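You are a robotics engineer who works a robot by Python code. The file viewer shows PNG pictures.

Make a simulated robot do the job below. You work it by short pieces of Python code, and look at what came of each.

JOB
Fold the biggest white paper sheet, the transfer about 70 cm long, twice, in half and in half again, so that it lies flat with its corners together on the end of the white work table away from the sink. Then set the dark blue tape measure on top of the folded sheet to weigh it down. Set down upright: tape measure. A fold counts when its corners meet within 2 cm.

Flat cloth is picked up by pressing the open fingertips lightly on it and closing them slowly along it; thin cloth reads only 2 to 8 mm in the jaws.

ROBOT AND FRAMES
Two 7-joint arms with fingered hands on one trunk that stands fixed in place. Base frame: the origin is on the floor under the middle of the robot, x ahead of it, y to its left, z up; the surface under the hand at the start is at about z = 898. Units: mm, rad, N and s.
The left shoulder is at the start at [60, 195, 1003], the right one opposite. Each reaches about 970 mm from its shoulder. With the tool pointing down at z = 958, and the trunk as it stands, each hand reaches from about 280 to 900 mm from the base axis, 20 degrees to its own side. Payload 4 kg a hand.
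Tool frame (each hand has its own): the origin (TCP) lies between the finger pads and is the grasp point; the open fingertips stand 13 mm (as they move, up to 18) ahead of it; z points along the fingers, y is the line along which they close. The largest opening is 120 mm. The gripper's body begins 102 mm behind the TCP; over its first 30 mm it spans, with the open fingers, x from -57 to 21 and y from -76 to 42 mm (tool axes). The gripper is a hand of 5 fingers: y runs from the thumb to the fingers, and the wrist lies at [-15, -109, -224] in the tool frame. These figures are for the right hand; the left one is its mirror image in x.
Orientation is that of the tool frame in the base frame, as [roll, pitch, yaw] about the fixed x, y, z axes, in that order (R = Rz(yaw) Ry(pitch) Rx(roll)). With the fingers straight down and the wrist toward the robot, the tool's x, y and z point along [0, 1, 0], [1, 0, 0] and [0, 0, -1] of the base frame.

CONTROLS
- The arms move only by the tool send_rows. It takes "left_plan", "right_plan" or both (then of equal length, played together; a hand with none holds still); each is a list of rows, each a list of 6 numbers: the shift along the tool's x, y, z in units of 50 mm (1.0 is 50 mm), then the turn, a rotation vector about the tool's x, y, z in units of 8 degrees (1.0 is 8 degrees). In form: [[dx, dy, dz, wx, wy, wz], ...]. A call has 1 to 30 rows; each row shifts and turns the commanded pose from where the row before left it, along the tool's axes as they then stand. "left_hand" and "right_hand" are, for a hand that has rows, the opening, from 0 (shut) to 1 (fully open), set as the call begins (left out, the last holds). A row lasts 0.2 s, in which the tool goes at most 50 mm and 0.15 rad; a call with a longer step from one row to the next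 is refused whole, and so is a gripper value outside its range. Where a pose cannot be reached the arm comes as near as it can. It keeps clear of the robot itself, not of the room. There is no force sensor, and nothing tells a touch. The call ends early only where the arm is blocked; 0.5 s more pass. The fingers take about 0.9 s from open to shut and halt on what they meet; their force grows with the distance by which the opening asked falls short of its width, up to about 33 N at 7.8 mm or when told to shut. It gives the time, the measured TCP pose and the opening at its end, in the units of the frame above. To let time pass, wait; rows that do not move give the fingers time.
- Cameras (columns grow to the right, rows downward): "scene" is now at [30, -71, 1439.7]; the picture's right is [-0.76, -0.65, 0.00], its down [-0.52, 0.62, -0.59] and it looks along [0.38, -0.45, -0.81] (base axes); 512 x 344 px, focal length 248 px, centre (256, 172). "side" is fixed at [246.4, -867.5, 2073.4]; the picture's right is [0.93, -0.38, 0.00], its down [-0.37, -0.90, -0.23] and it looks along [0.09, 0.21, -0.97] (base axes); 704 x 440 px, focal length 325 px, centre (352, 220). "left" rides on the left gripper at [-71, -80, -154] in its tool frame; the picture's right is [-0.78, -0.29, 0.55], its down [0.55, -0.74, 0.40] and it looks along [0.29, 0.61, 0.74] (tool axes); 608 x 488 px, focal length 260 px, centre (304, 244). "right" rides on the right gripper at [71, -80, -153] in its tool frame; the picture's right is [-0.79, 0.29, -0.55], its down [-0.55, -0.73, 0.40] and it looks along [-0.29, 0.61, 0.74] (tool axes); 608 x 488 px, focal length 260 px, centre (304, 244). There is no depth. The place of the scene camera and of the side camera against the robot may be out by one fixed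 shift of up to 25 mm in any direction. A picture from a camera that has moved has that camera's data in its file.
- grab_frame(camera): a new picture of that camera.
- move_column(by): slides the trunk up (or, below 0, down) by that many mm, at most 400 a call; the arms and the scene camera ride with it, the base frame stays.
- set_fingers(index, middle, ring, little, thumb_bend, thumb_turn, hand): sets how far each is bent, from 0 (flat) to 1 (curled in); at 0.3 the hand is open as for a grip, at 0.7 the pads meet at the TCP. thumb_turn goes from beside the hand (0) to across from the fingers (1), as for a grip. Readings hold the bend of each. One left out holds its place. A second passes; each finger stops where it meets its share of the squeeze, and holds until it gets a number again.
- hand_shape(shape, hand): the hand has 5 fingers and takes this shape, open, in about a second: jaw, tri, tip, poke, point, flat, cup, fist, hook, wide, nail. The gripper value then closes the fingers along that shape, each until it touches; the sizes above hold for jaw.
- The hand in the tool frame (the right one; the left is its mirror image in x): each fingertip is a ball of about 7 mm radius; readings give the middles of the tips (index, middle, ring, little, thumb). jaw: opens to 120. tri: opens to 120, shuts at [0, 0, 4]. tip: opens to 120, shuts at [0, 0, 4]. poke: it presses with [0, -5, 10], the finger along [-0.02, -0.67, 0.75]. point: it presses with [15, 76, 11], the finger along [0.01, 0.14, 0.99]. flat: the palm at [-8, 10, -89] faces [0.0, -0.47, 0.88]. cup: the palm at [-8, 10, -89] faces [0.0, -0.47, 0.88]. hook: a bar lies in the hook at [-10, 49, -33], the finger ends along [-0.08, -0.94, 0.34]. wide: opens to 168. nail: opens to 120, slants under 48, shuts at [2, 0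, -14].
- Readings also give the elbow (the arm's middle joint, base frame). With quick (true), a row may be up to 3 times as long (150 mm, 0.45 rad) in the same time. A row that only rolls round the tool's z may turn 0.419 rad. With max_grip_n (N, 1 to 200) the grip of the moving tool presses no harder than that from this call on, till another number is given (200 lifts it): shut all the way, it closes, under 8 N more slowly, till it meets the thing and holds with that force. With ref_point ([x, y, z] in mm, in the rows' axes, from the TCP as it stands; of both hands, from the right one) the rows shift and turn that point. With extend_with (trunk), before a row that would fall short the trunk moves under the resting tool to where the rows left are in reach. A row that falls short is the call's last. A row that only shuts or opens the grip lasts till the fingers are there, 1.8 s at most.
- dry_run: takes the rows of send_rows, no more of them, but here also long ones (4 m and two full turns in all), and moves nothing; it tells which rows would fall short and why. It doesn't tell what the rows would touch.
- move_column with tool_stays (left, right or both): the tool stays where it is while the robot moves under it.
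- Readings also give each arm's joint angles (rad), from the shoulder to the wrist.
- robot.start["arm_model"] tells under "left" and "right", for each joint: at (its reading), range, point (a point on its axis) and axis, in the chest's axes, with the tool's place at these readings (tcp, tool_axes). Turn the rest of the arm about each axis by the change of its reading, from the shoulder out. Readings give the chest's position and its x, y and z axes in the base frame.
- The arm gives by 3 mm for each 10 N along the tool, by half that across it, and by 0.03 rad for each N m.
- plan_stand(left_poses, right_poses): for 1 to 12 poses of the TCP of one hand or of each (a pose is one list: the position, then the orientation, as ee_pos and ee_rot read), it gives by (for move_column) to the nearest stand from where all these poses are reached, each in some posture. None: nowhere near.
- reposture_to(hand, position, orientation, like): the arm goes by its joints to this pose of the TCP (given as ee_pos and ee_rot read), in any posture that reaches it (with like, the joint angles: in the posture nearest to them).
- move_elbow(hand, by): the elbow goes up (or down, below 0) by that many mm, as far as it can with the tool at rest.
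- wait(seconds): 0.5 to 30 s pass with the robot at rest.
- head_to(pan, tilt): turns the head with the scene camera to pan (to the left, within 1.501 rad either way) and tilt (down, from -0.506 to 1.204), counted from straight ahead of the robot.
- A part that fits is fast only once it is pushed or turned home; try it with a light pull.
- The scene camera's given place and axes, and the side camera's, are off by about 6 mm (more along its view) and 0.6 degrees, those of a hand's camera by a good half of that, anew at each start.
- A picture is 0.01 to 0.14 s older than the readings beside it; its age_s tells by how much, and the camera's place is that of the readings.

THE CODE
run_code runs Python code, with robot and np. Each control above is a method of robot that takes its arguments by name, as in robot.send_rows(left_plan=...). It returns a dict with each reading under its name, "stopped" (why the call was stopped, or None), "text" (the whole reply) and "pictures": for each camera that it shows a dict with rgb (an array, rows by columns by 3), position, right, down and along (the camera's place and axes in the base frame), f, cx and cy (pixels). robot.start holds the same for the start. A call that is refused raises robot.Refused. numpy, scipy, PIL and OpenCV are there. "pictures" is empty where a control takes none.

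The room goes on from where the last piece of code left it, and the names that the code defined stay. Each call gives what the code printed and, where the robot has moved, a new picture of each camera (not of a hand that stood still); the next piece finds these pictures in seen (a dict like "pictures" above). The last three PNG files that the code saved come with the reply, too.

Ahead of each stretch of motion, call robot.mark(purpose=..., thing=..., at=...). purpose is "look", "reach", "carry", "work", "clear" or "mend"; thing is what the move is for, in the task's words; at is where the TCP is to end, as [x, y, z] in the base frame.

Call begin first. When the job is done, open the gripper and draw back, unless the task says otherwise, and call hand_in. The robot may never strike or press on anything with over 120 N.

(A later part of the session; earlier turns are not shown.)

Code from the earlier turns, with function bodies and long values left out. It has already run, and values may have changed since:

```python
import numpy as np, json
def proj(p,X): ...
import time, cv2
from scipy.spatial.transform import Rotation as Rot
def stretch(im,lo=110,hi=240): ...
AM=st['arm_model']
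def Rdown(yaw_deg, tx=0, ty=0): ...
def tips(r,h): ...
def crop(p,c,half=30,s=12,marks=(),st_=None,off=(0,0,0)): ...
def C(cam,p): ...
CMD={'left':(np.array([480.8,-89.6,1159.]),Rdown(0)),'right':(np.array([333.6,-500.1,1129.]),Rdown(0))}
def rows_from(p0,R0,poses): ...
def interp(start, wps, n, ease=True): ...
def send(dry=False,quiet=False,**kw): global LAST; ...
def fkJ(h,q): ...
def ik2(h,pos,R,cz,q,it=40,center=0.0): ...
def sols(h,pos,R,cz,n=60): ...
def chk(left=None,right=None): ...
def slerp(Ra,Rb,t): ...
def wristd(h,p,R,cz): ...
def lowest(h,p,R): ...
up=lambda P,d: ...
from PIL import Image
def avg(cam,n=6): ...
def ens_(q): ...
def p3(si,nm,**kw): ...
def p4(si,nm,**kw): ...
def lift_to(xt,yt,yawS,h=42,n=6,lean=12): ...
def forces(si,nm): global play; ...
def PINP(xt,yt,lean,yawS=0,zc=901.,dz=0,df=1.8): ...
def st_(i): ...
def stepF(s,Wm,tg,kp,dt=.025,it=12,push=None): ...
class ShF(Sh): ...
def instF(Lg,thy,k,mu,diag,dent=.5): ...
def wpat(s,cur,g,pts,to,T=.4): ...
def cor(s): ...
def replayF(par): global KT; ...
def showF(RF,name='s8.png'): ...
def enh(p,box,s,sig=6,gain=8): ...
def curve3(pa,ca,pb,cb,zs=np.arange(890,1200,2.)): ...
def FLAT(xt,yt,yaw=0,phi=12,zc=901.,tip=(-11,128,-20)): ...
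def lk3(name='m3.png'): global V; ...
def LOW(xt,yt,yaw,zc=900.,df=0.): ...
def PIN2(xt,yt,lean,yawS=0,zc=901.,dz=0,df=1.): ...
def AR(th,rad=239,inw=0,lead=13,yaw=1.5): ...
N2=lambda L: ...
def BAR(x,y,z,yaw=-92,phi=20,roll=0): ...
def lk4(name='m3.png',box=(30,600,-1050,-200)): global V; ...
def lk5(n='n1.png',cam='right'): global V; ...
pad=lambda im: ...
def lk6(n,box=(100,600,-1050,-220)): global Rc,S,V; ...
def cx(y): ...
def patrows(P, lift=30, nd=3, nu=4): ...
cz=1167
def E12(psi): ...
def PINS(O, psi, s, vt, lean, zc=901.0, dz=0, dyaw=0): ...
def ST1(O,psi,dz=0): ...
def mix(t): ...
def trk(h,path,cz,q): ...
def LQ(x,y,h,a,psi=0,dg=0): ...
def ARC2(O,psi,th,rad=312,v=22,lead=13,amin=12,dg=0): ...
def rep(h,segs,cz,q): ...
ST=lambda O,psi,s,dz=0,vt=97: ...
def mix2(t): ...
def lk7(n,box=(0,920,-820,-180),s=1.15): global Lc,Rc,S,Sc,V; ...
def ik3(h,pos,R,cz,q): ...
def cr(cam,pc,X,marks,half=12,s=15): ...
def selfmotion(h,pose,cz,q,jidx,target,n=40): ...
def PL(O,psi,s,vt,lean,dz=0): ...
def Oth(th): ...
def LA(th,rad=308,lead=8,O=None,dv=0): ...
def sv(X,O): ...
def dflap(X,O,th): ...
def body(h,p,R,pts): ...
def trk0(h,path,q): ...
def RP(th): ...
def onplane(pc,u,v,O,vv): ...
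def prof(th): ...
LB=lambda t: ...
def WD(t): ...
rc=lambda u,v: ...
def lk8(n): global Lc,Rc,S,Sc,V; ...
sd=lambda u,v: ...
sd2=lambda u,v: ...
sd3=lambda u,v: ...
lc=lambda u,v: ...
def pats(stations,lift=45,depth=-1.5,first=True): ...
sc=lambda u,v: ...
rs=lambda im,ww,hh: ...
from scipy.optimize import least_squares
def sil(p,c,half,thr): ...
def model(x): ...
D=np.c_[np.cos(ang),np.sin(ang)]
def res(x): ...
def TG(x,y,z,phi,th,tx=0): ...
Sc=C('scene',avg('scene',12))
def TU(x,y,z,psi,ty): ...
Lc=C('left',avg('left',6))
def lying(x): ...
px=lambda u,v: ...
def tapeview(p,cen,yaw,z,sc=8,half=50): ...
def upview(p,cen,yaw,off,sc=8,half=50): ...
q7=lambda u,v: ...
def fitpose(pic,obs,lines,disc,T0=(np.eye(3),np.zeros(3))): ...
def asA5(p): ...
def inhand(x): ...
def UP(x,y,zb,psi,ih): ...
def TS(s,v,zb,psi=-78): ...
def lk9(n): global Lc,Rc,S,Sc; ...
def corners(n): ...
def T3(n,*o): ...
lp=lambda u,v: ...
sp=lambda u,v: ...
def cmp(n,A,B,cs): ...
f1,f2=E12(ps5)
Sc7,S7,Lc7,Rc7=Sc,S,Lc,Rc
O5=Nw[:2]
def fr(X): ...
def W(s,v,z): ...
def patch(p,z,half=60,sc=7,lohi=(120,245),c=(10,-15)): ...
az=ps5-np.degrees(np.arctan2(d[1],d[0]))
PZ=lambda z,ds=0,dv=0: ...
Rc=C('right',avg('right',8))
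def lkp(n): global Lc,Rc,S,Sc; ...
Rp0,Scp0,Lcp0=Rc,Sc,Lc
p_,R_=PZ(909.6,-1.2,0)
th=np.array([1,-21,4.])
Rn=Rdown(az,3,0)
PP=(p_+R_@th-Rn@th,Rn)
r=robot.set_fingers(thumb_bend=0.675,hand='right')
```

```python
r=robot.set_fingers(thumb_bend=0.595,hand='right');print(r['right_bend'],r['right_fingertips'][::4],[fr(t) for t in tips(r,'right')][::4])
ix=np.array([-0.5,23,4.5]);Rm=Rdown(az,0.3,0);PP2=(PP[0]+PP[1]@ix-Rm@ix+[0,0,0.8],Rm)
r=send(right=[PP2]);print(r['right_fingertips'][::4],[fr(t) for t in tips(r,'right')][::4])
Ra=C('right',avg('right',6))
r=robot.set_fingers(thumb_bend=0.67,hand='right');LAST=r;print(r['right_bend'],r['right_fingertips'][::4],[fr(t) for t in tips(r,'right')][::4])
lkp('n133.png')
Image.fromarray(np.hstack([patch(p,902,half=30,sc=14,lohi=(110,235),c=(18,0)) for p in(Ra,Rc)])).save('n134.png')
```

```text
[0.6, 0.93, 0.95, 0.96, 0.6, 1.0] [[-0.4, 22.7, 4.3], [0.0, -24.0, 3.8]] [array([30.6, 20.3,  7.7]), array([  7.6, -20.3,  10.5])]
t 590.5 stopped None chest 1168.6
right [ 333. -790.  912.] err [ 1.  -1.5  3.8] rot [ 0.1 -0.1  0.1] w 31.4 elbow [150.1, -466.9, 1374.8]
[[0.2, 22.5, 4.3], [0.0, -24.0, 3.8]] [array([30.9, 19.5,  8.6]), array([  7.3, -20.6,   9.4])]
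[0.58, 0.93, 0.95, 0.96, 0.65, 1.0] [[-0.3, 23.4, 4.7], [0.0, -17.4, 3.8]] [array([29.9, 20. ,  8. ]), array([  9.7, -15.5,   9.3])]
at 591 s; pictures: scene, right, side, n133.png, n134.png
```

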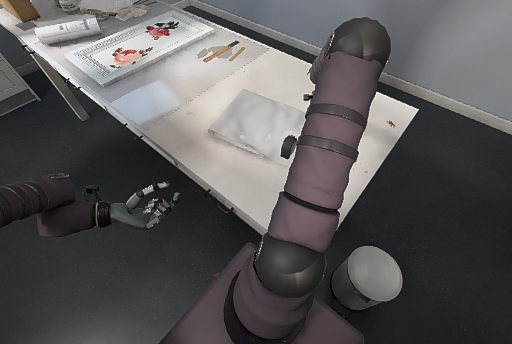

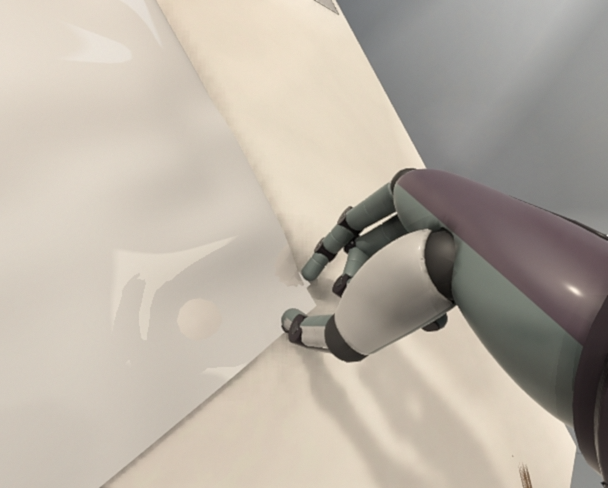

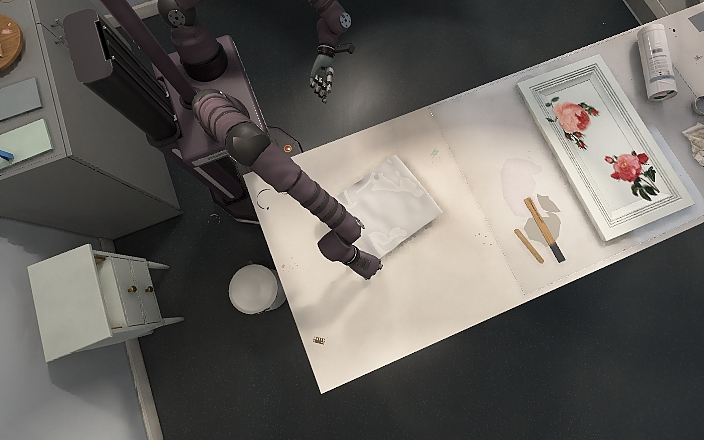

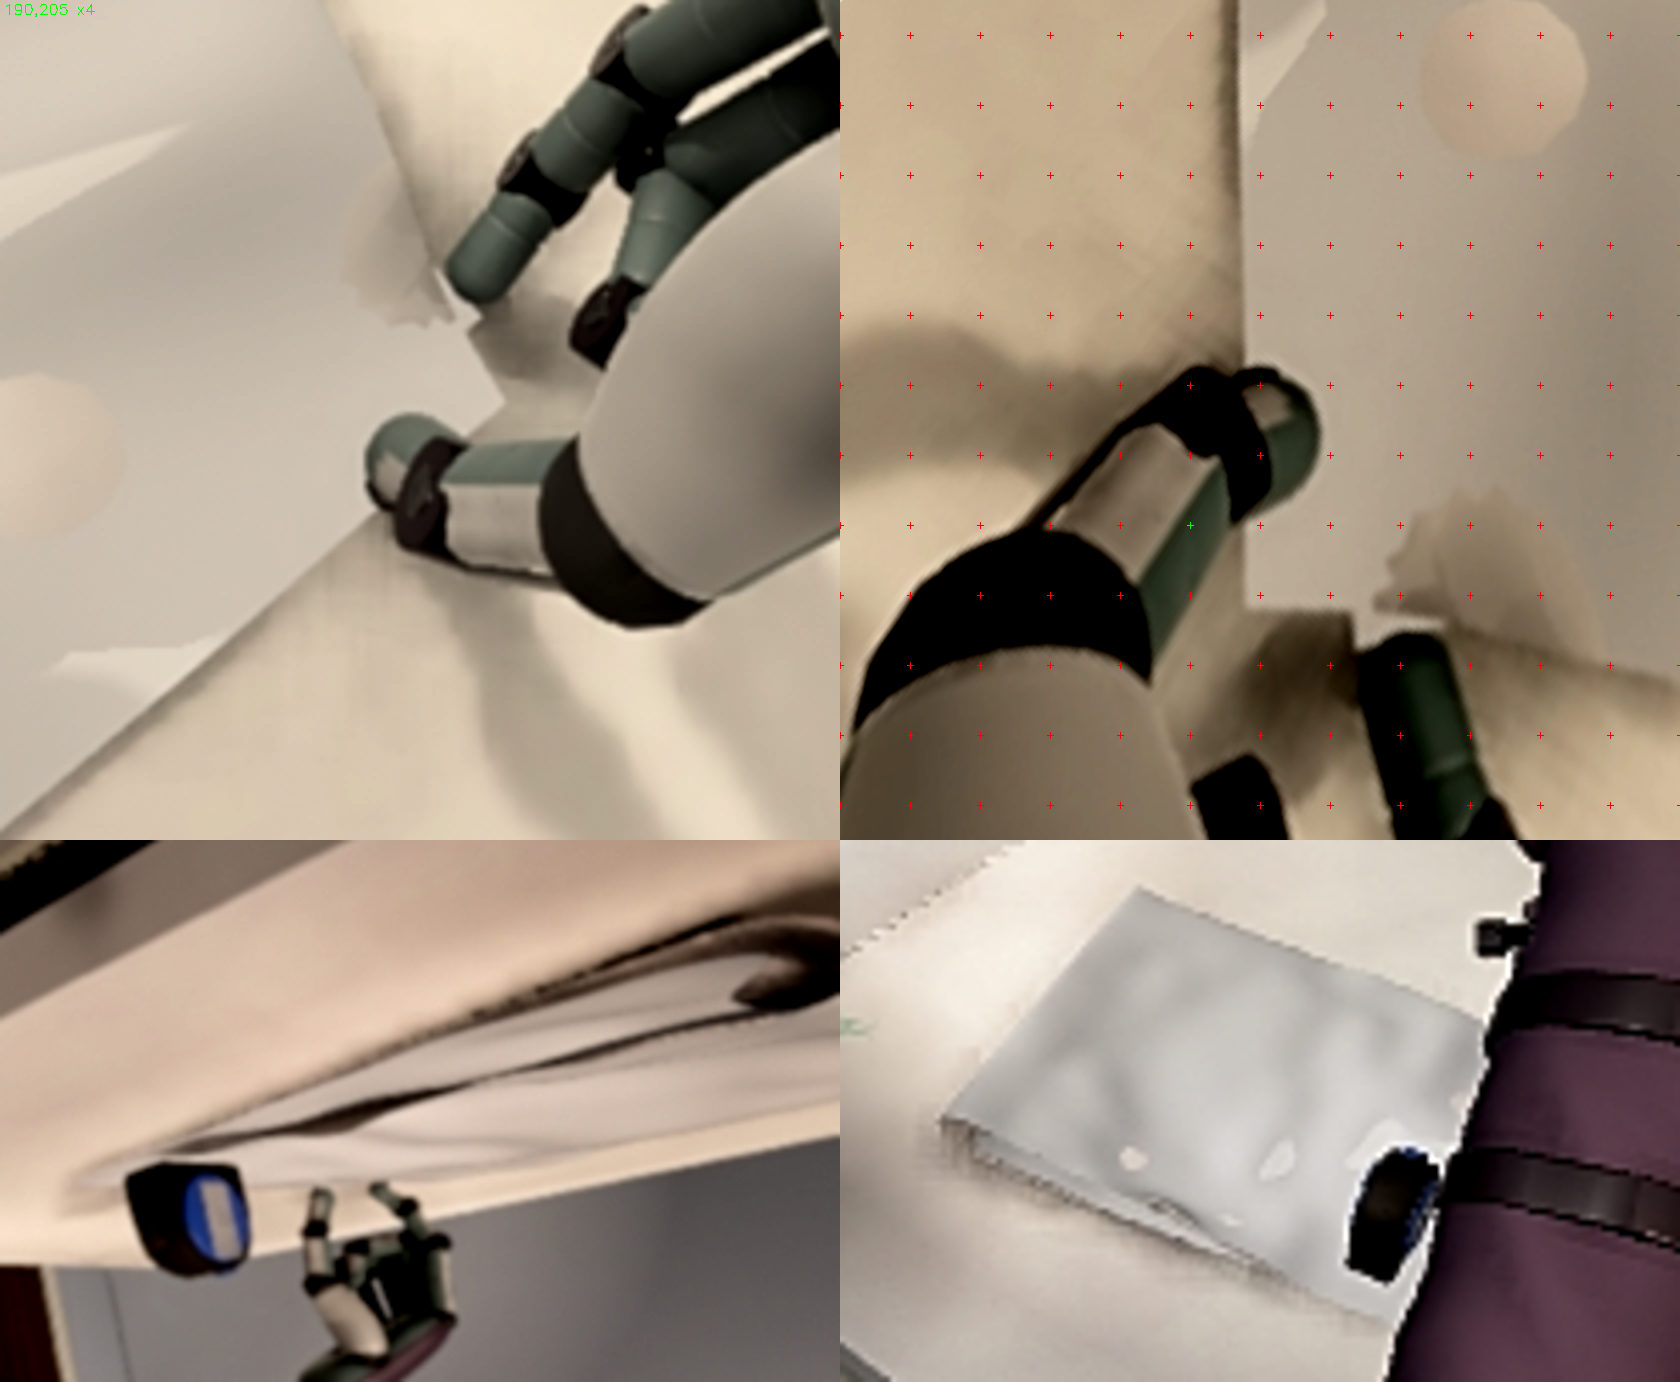

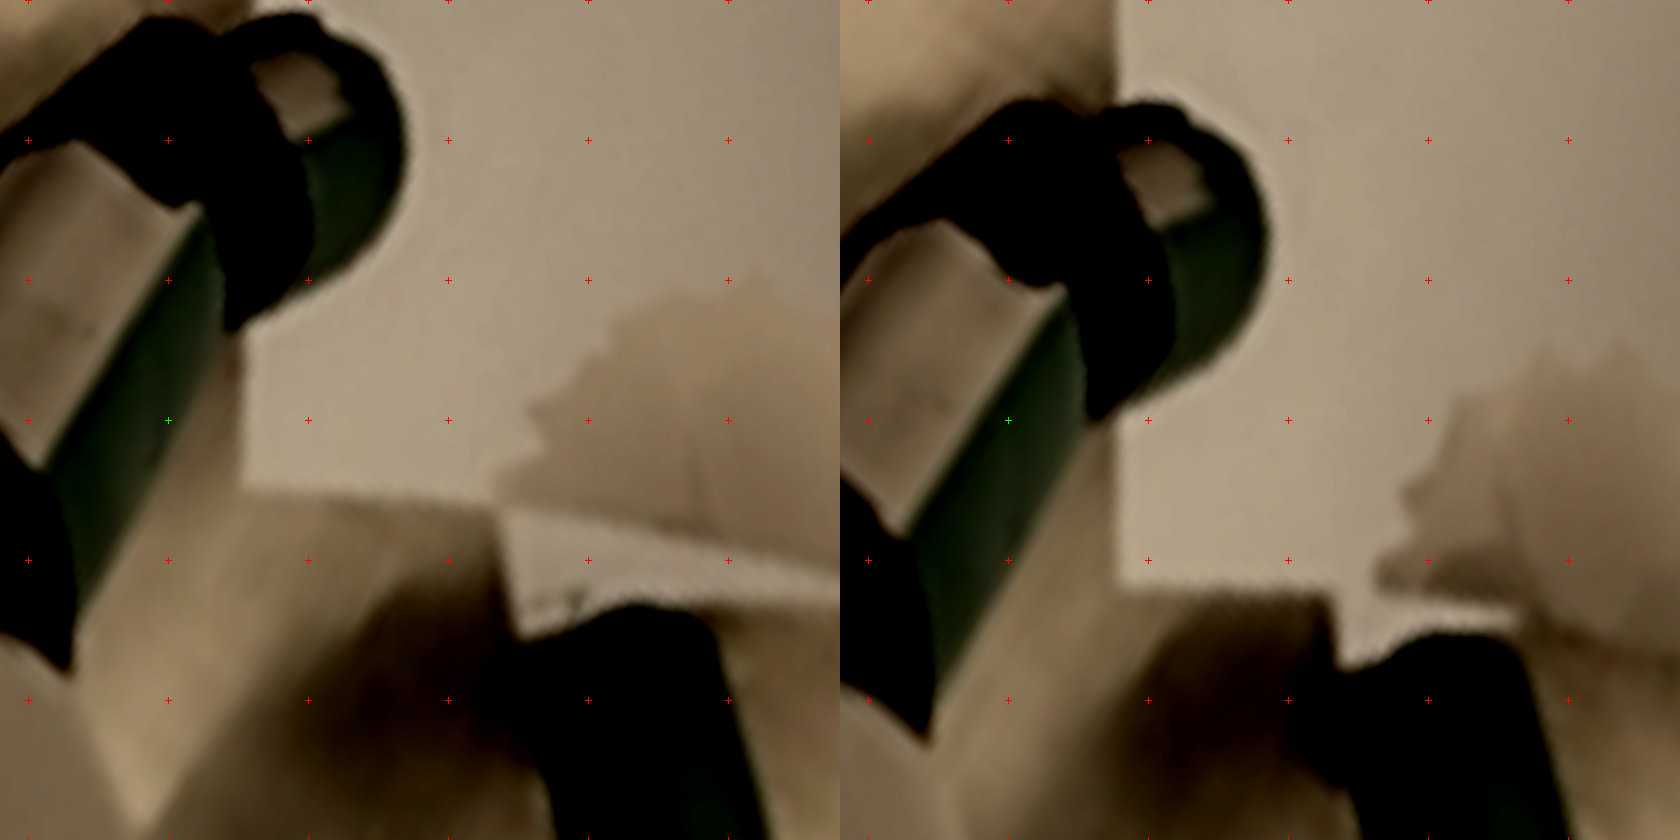

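```python
Rp1,Scp1,Lcp1=Rc,Sc,Lc
qr=np.array(LAST['right_joint angles']);ql=np.array(LAST['left_joint angles'])
_,_,pr_,_=fkJ('right',qr);pr_=pr_+[0.7,-1.4,cz]
def segd(a,b,c,d):
    t=np.linspace(0,1,25);A=a+t[:,None]*(b-a);B=c+t[:,None]*(d-c);return np.linalg.norm(A[:,None]-B[None],axis=2).min()
def clr(pts,tcp): 
    L=[(pts[1],pts[3]),(pts[3],pts[5]),(pts[5],tcp)];Rr=[(np.array([60,-195,1060.]),pr_[1]),(pr_[1],pr_[3]),(pr_[3],pr_[5]),(pr_[5],CMD['right'][0])]
    return min(segd(*l,*r_) for l in L for r_ in Rr)
TC=np.array([317,-588,938.])
for psi,ty in ((12,-45),(12,-60),(-168,45),(-168,55),(-168,65)):
    g=TU(*TC,psi,ty);print(psi,ty,'wristd %.0f'%wristd('left',*g,cz),'lowest %.0f'%lowest('left',*g))
    for m_,q,pts in sols('left',*g,cz,30)[:4]: print('    %.2f'%m_,np.round(q,2).tolist(),np.round(pts[3]),np.round(pts[5]),'clear %.0f'%clr(pts,TC))
    P_=interp(CMD['left'],[(g[0]-g[1][:,2]*110+[0,0,20],g[1]),g],22);o=trk('left',P_,cz,ql)
    print('   path err %.1f'%max(x[0] for x in o),'margin %.2f'%min(x[3].min() for x in o),np.round(o[-1][1],2).tolist(),'clear %.0f'%min(clr(x[2],p[0]) for x,p in zip(o,P_)),chk(left=P_)[:150])
```

```text
12 -45 wristd 655 lowest 28
    0.52 [-1.33, 1.54, 0.01, 0.82, 1.88, -0.74, -0.51] [ 143. -138. 1259.] [ 176. -446. 1086.] clear 77
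    0.46 [-1.12, 1.6, 0.51, 0.82, 1.37, -0.96, -0.49] [ 195. -126. 1238.] [ 176. -446. 1086.] clear 113
    0.31 [-1.86, 1.75, -1.08, 1.19, -2.36, -0.35, -1.53] [  -6. -152. 1207.] [ 176. -446. 1086.] clear 30
    0.30 [-1.85, 1.76, -0.75, 1.08, -0.25, 0.36, 2.54] [  -8. -152. 1196.] [ 176. -446. 1086.] clear 33
   path err 0.1 margin 0.22 [-1.85, 1.76, -0.75, 1.08, -0.24, 0.37, 2.54] clear 10 every row is in reach
12 -60 wristd 631 lowest 18
    0.54 [-1.52, 1.52, -0.3, 1.39, -2.01, 0.59, -2.34] [  89. -143. 1272.] [ 169. -414. 1037.] clear 42
    0.50 [-1.22, 1.56, 0.3, 0.99, 1.18, -0.86, 0.07] [ 170. -132. 1253.] [ 169. -414. 1037.] clear 98
    0.50 [-1.52, 1.56, -0.27, 0.98, 1.7, -0.57, 0.12] [  87. -148. 1257.] [ 169. -414. 1037.] clear 40
    0.12 [-2.03, 1.94, -1.03, 1.37, -1.0, -0.03, -2.51] [ -55. -139. 1135.] [ 169. -414. 1037.] clear 54
   path err 0.0 margin 0.50 [-1.24, 1.56, 0.27, 0.99, 1.2, -0.85, 0.08] clear 77 every row is in reach
-168 45 wristd 702 lowest 28
    0.43 [-1.15, 1.63, -0.37, 0.87, -1.7, -1.01, 0.17] [ 214. -120. 1222.] [ 393. -421. 1107.] clear 179
    0.34 [-0.82, 1.72, 0.95, 0.67, -0.34, 0.81, -2.18] [ 272.  -88. 1192.] [ 392. -421. 1107.] clear 185
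    0.28 [-1.2, 1.77, -0.67, 0.32, 1.53, 1.13, -2.47] [ 203. -130. 1180.] [ 392. -421. 1107.] clear 158
    0.11 [-0.74, 1.95, 1.15, 0.44, 2.62, -0.95, 0.76] [ 276.  -82. 1116.] [ 392. -421. 1107.] clear 185
   path err 158.0 margin 0.04 [-1.27, 1.7, -0.65, 0.49, 1.55, 1.12, 2.96] clear 145 left hand would fall short: row 14, 15, 16, 17, 18, 19, 20, 21, 22 (row 14: joint 7 at its end (1 is at the shoulder); short by 4.0 mm and 0.017 rad; 
-168 55 wristd 679 lowest 29
    0.50 [-1.14, 1.56, -0.26, 1.09, -1.52, -0.93, -0.21] [ 215. -115. 1245.] [ 387. -394. 1078.] clear 185
    0.36 [-0.68, 1.7, 0.98, 0.91, -0.31, 0.59, -2.34] [ 309.  -57. 1188.] [ 387. -395. 1079.] clear 185
    0.17 [-1.33, 1.74, -0.91, 0.63, 2.0, 1.17, -2.83] [ 172. -140. 1202.] [ 387. -395. 1079.] clear 129
    0.12 [-0.57, 1.94, 1.12, 0.73, 2.68, -0.71, 0.61] [ 314.  -44. 1103.] [ 387. -394. 1079.] clear 185
   path err 91.5 margin 0.04 [-1.21, 1.63, -0.45, 0.65, 1.56, 1.02, 2.96] clear 162 left hand would fall short: row 16, 17, 18, 19, 20, 21, 22 (row 16: joint 7 at its end (1 is at the shoulder); short by 15.0 mm and 0.07 rad; another 
-168 65 wristd 663 lowest 7
    0.51 [-1.1, 1.55, -0.16, 1.2, -1.35, -0.93, -0.56] [ 225. -109. 1248.] [ 382. -373. 1046.] clear 185
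    0.29 [-0.55, 1.77, 1.1, 1.05, -0.39, 0.45, -2.51] [ 335.  -29. 1156.] [ 382. -373. 1046.] clear 185
    0.06 [-0.46, 2.0, 1.15, 0.87, 2.74, -0.57, 0.37] [ 327.  -20. 1074.] [ 383. -373. 1046.] clear 185
    0.05 [-1.51, 1.94, -1.43, 0.87, 2.73, 1.38, -2.95] [ 118. -155. 1153.] [ 382. -373. 1046.] clear 71
   path err 24.3 margin 0.04 [-1.11, 1.6, -0.24, 0.75, 1.55, 0.94, 2.96] clear 185 left hand would fall short: row 21, 22 (row 21: joint 7 at its end (1 is at the shoulder); short by 4.0 mm and 0.0 rad; another posture of the arm rea
at 591 s; pictures: scene, side
```

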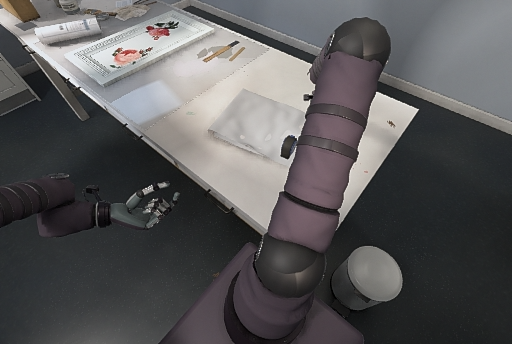

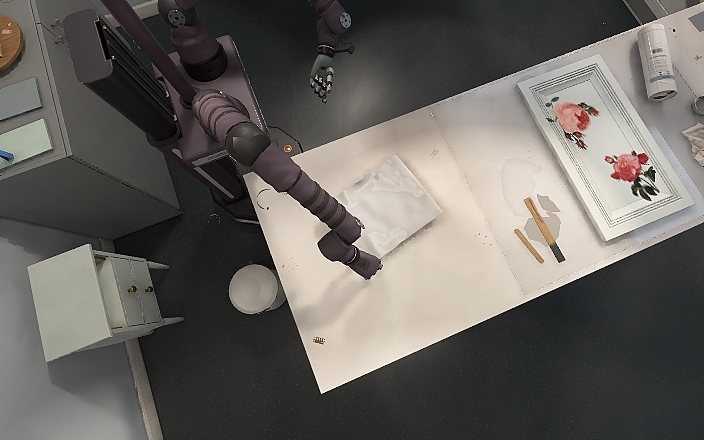

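```python
def strip(p,z,sc=5,s0=-20,s1=300,v0=-300,v1=-235):
    A,B=np.meshgrid(np.arange(s0,s1,1/sc),np.arange(v0,v1,1/sc));X=np.r_[O5,z]+A[...,None]*np.r_[f1,0]+B[...,None]*np.r_[f2,0]
    d=X-np.array(p['position']);w=d@np.array(p['along']);u=p['cx']+p['f']*(d@np.array(p['right']))/w-.5;v=p['cy']+p['f']*(d@np.array(p['down']))/w-.5
    im=np.ascontiguousarray(stretch(cv2.remap(p['rgb'],u.astype(np.float32),v.astype(np.float32),cv2.INTER_CUBIC),90,220))
    for i in range(s0,s1,20):
        for j in range(v0,v1,10): cv2.drawMarker(im,((i-s0)*sc,(j-v0)*sc),(255,0,0),cv2.MARKER_CROSS,5,1)
    return im
Sc=C('scene',avg('scene',12));Lc=C('left',avg('left',12))
Image.fromarray(np.vstack([strip(Sc7,901),strip(Scp0,901),strip(Sc,901)])).save('n135.png')
Image.fromarray(np.vstack([rs(stretch(p['rgb'],90,230)[215:285,370:530],1600,700) for p in(Lcp0,Lc)])).save('n136.png')
print(Scp0['position'],Sc['position'])
```

```text
[  22.9  -67.4 1589.6] [  22.5  -66.9 1589.6]
at 591 s; pictures: n135.png, n136.png
```

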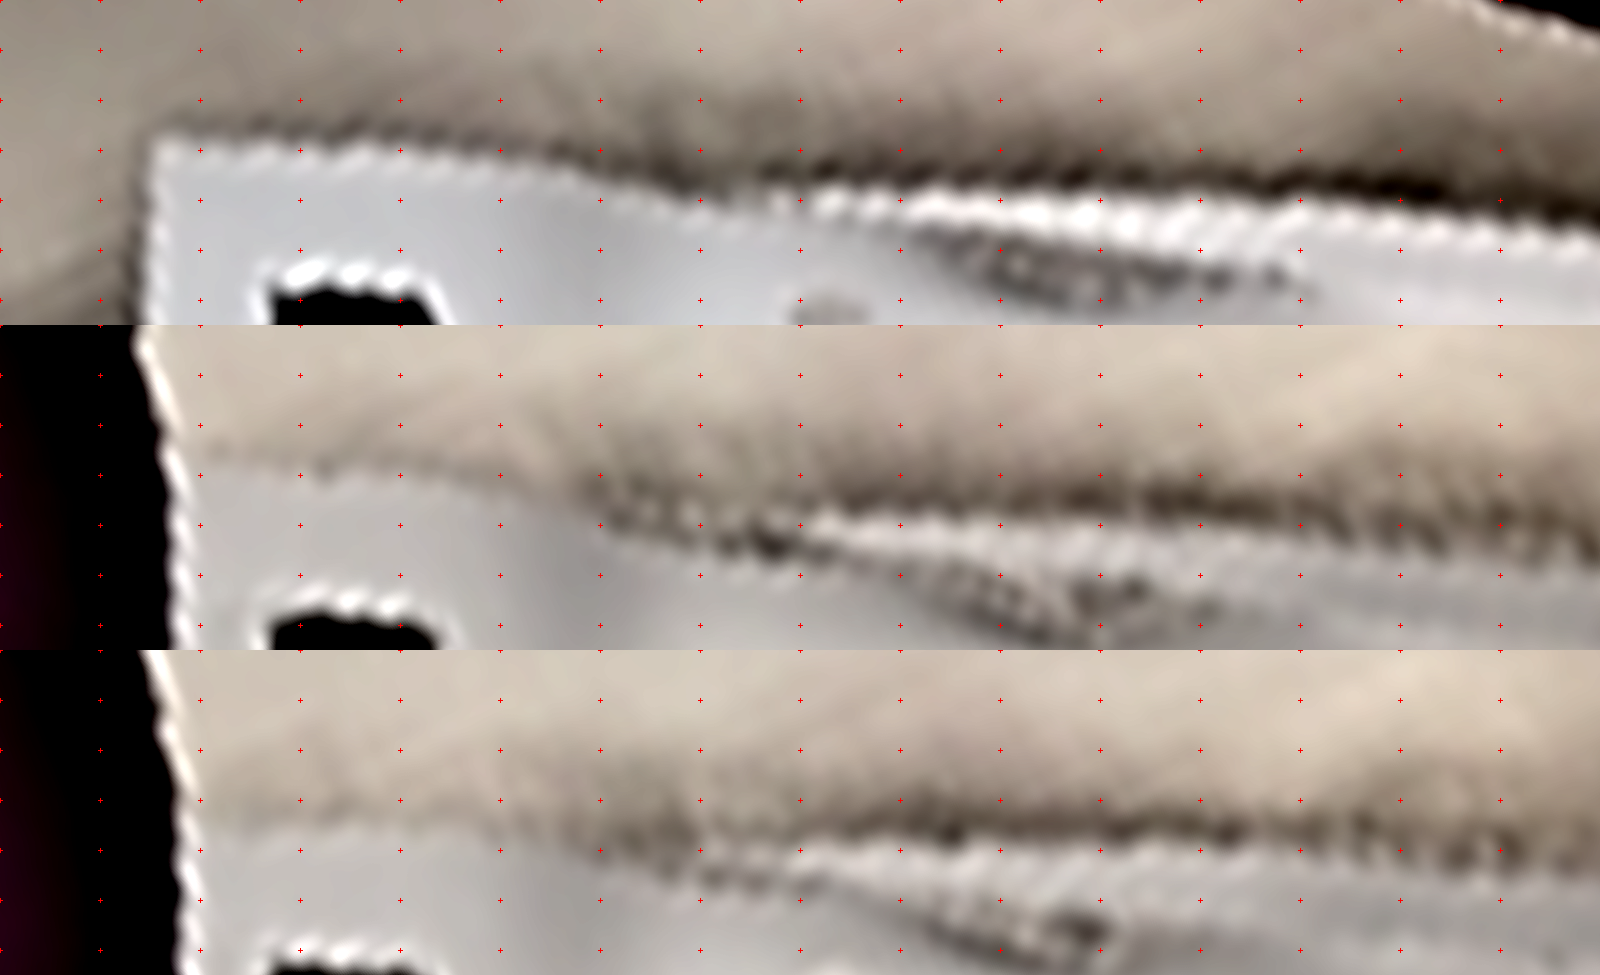

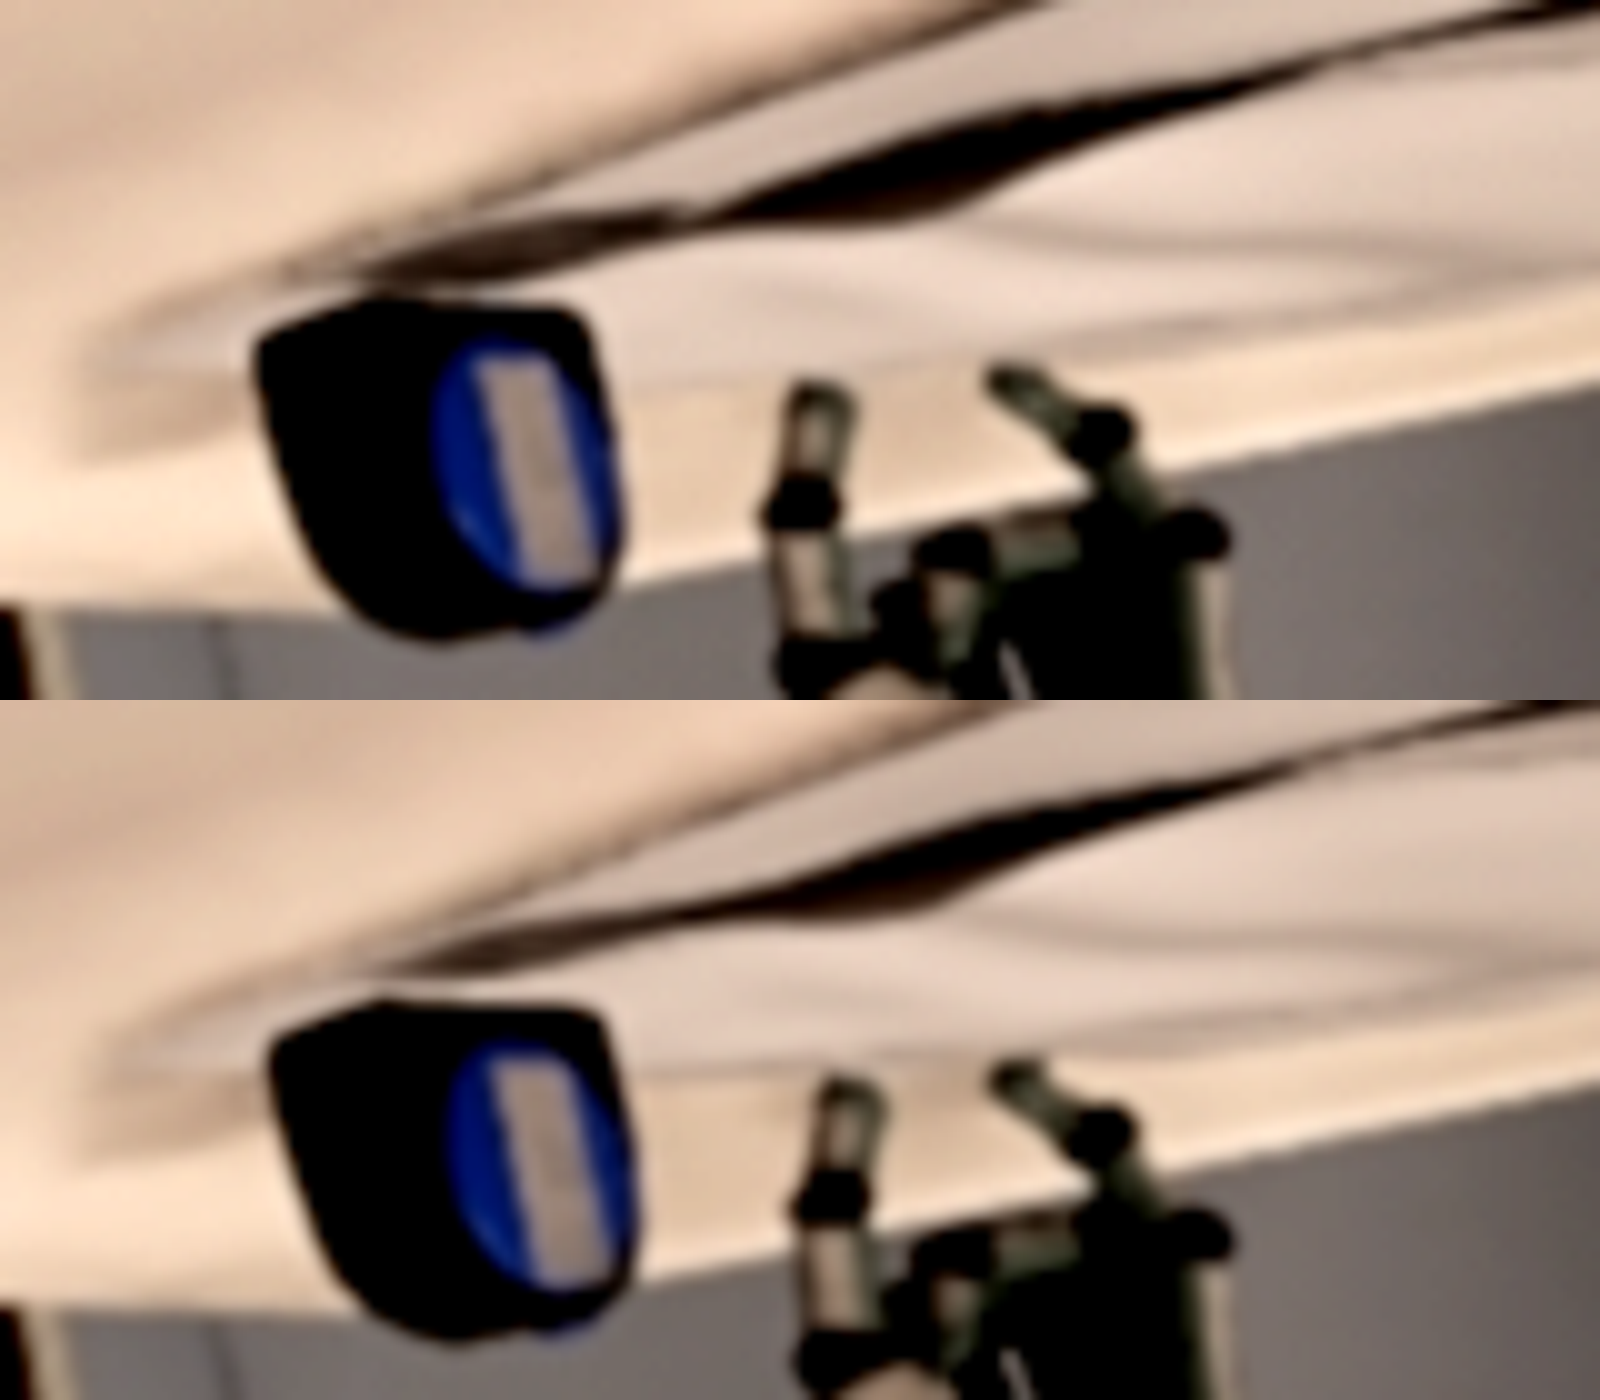

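```python
def upright(x):
    cx,cy,yaw,z0=x;L,T,H=68.5,29,64;r1,r2=32,26;a=np.radians(yaw);ex=np.array([np.cos(a),np.sin(a),0]);ey=np.array([-np.sin(a),np.cos(a),0])
    pr=[(-L/2,0),(L/2,0)]+[(-L/2+r1-r1*np.cos(t),H-r1+r1*np.sin(t)) for t in np.linspace(0,np.pi/2,7)]+[(L/2-r2+r2*np.cos(t),H-r2+r2*np.sin(t)) for t in np.linspace(0,np.pi/2,7)]
    return np.array([[cx,cy,z0+h]+ex*l+ey*t for l,h in pr for t in(-T/2,T/2)])
def fitup(views,x0):
    def rs_(x):
        M=upright([*x,900]);o=[]
        for p,P in views:
            Q=np.array([proj(p,X) for X in M]);sc=np.linalg.norm(np.array(p['position'])-M.mean(0))/p['f']
            o+=list(((Q@D.T).max(0)-(P@D.T).max(0))*min(sc,1.5))
        return o
    f=least_squares(rs_,x0,loss='soft_l1');return f.x,np.std(f.fun)
print('at release',fitup([(S7,sil(S7,(338,211),16,110)),(Sc7,sil(Sc7,(288,148),15,100))],[317,-584,-78]))
TG2=np.array([318,-589,940.])
for ty in (-48,-54):
    g=TU(*TG2,14,ty);pg=(g[0]-g[1][:,2]*100+[0,0,15],g[1])
    P_=interp(CMD['left'],[((CMD['left'][0]+pg[0])/2+[25,0,25],slerp(CMD['left'][1],pg[1],.6)),pg,g],22)
    print(ty,robot.dry_run(left_plan=rows_from(*CMD['left'],P_))['text'][:600])
    print('lowest',min(lowest('left',*p) for p in P_))
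```

```text
at release (array([ 313.1, -581.6,  -79.3]), np.float64(0.5117368331008832))
-48 every row is in reach
left fingertips at the last pose, as now bent (base frame): [[340.0, -587.0, 937.0], [298.0, -545.0, 971.0], [292.0, -528.0, 966.0], [287.0, -515.0, 961.0], [296.0, -598.0, 937.0]]
lowest 30.654346968205687
-54 every row is in reach
left fingertips at the last pose, as now bent (base frame): [[340.0, -588.0, 937.0], [297.0, -542.0, 966.0], [291.0, -526.0, 960.0], [287.0, -513.0, 953.0], [295.0, -598.0, 938.0]]
lowest 27.86135039067574
at 591 s; pictures: scene, side
```

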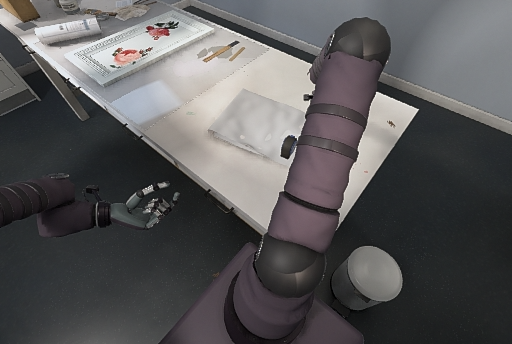

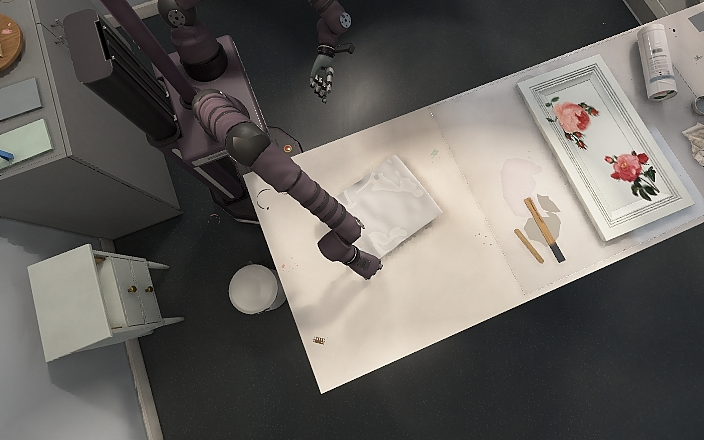

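```python
TG2=np.array([313.5,-584.5,941.]);GL=TU(*TG2,13,-54);PGL=(GL[0]+np.r_[-90*f2,18],GL[1])
P_=interp(CMD['left'],[(np.array([400,-350,1005.]),slerp(CMD['left'][1],GL[1],.6)),PGL],16)
print(chk(left=P_+interp(PGL,[GL],5)))
o=trk('left',P_+interp(PGL,[GL],5),cz,ql);print([int(clr(x[2],p[0])) for x,p in zip(o,P_+interp(PGL,[GL],5))])
robot.mark(purpose='reach',thing='dark blue tape measure, to take its weight off the flap for a moment',at=[float(v) for v in GL[0]])
r=robot.hand_shape(shape='tri',hand='left')
r=send(left=P_,left_hand=0.6,max_grip_n=12);print(r['left_joint angles'],r['left_fingertips'],r['right_ee_pos'],r['right_bend'])
_,_,pl_,_=fkJ('left',np.array(r['left_joint angles']));print('clear',clr(pl_+[0.7,-1.4,cz],PGL[0]))
```

```text
every row is in reach
[372, 372, 371, 371, 370, 369, 361, 336, 296, 249, 194, 132, 65, 7, 36, 52, 56, 58, 59, 57, 53]
Traceback (most recent call last):
  File "code359", line 7, in <module>
    r=send(left=P_,left_hand=0.6,max_grip_n=12);print(r['left_joint angles'],r['left_fingertips'],r['right_ee_pos'],r['right_bend'])
  File "code8", line 31, in send
    r=robot.send_rows(**a);LAST=r
Refused: row 7 steps farther than a row can; nothing moved
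at 593 s; pictures: scene, left, side
```

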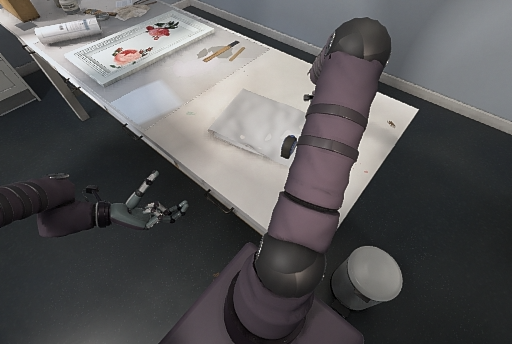

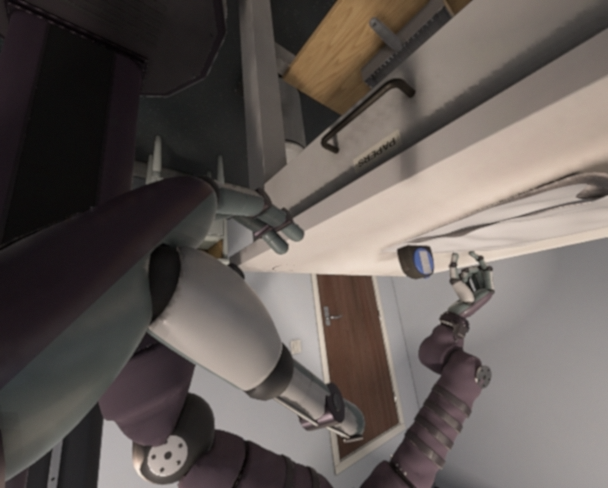

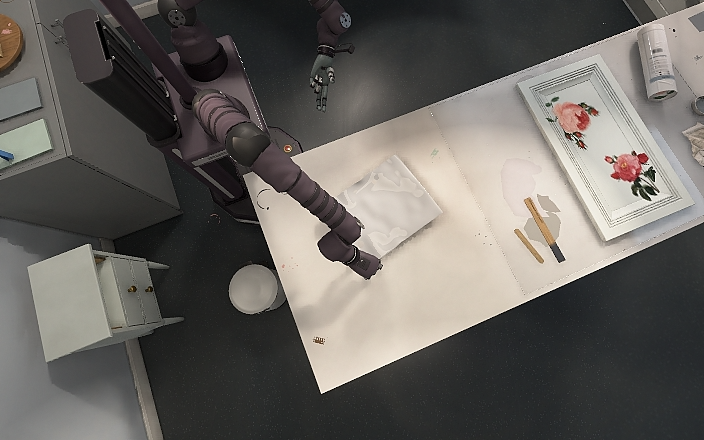

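```python
rg=np.array(AM['left']['range'])
for ty in (58,62,66):
  for tx in (-8,0,8):
    g=(np.array([313.5,-584.5,945.]),Rdown(-167,0,ty)@Rot.from_euler('x',tx,degrees=True).as_matrix());pg=(g[0]+np.r_[-90*f2,20],g[1])
    P_=interp(CMD['left'],[(np.array([380,-350,1010.]),slerp(CMD['left'][1],g[1],.6)),pg,g],24)
    o=trk('left',P_,cz,ql)
    print(ty,tx,'low %.0f'%lowest('left',*g),'err %.1f'%max(x[0] for x in o),np.round(o[-1][1],2).tolist(),'clear',int(min(clr(x[2],p[0]) for x,p in zip(o,P_))),chk(left=P_)[:90])
# flipped wrist family, reached by joints
g=TU(313.5,-584.5,942,-167,55);pg=(g[0]+np.r_[-130*f2,70],g[1])
e,q1,pts=ik2('left',*pg,cz,[-0.9,1.3,-0.2,1.4,-1.4,-0.9,-0.3],80,0.5);print(e,np.round(q1,2),np.round(pts[3]))
for t in np.linspace(0,1,9):
    T,Rt,p_,J=fkJ('left',ql+(q1-ql)*t);T=T+[0.7,-1.4,cz];print(np.round(T),'lowest %.0f'%lowest('left',T,Rt),int(clr(p_+[0.7,-1.4,cz],T)))
```

```text
58 -8 low 28 err 84.0 [-1.13, 1.68, -0.41, 0.54, 1.55, 1.14, 2.96] clear 180 left hand would fall short: row 19, 20, 21, 22, 23, 24 (row 19: joint 7 at its end (1 is a
58 0 low 35 err 66.6 [-1.2, 1.58, -0.37, 0.75, 1.56, 0.97, 2.96] clear 171 left hand would fall short: row 20, 21, 22, 23, 24 (row 20: joint 7 at its end (1 is at th
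58 8 low 36 err 55.1 [-1.24, 1.51, -0.32, 0.89, 1.56, 0.78, 2.96] clear 159 left hand would fall short: row 21, 22, 23, 24 (row 21: joint 7 at its end (1 is at the sh
62 -8 low 17 err 59.7 [-1.11, 1.67, -0.34, 0.59, 1.55, 1.12, 2.96] clear 185 left hand would fall short: row 21, 22, 23, 24 (row 21: joint 7 at its end (1 is at the sh
62 0 low 23 err 39.1 [-1.15, 1.57, -0.28, 0.79, 1.56, 0.93, 2.96] clear 183 left hand would fall short: row 22, 23, 24 (row 22: joint 7 at its end (1 is at the should
62 8 low 28 err 21.7 [-1.17, 1.49, -0.19, 0.93, 1.55, 0.73, 2.96] clear 177 left hand would fall short: row 24 (row 24: joint 7 at its end (1 is at the shoulder); sho
66 -8 low 6 err 35.8 [-1.08, 1.66, -0.28, 0.62, 1.55, 1.1, 2.96] clear 185 left hand would fall short: row 23, 24 (row 23: joint 7 at its end (1 is at the shoulder);
66 0 low 11 err 11.6 [-1.1, 1.56, -0.19, 0.82, 1.55, 0.9, 2.96] clear 185 every row is in reach
66 8 low 15 err 0.3 [-1.08, 1.49, -0.05, 0.96, 1.55, 0.68, 2.9] clear 185 every row is in reach
0.002532011558368462 [-1.   1.1 -0.   1.8 -1.5 -0.8 -0.6] [ 233.  -13. 1396.]
[ 428. -184. 1013.] lowest 45 371
[ 417. -176.  947.] lowest -1 375
[ 433. -169.  901.] lowest -34 384
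[ 466. -178.  881.] lowest -33 377
[ 499. -213.  887.] lowest -25 368
[ 509. -276.  914.] lowest 4 357
[ 478. -352.  952.] lowest 41 335
[ 400. -422.  988.] lowest 78 291
[ 283. -458. 1012.] lowest 103 243
at 598 s; pictures: scene, side
```

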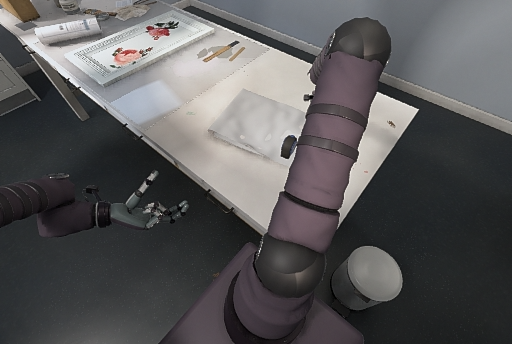

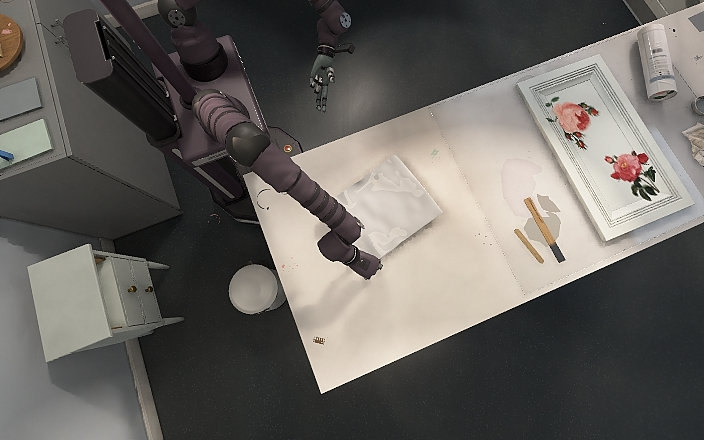

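```python
RLg=Rdown(-167,0,67)@Rot.from_euler('x',3,degrees=True).as_matrix()
GL=(np.array([313.5,-584.5,945.]),RLg);PGL=(GL[0]+np.r_[-90*f2,22],RLg)
P_=interp(CMD['left'],[(np.array([375,-350,1015.]),slerp(CMD['left'][1],RLg,.62)),PGL],20)
rows=np.array(rows_from(*CMD['left'],P_));print(np.linalg.norm(rows[:,:3],axis=1).max()*50,np.radians(np.linalg.norm(rows[:,3:],axis=1).max()*8),min(lowest('left',*p) for p in P_),lowest('left',*GL))
t=chk(left=P_+interp(PGL,[GL],5)+[up(GL,7)]);print(t)
if t.startswith('every'):
    r=send(left=P_,left_hand=0.6,max_grip_n=12);print(r['left_joint angles'],r['left_fingertips'],r['right_ee_pos'],r['right_bend'])
    Lc=C('left',avg('left',6));Rc=C('right',avg('right',6));Sc=C('scene',avg('scene',6))
    MU=upright([314,-587,-77,900]);c=proj(Lc,[314,-587,932]).round()
    Image.fromarray(np.hstack([crop(Lc,c,70,6,marks=MU,st_=(10,200)),patch(Rc,902,lohi=(90,235))])).save('n137.png')
```

```text
24.329719754506563 0.0935333568829735 31.980032078124395 9.980032078124509
every row is in reach
t 604.3 stopped None chest 1167.6
left [ 290.9 -497.4  968.4] err [-1.6 -0.4  1.4] rot [-0.  -0.2 -0.2] w 71.1 elbow [304.8, -16.2, 1314.2]
[-0.759, 1.283, 0.305, 1.388, 1.356, 0.588, 2.648] [[-9.3, 43.3, 5.3], [8.9, 43.3, 5.3], [23.8, -10.2, -65.5], [38.0, -11.7, -72.8], [0.0, -44.2, 4.1]] [331.8, -789.7, 911.6] [0.58, 0.93, 0.95, 0.96, 0.65, 1.0]
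at 604 s; pictures: scene, left, side, n137.png
```

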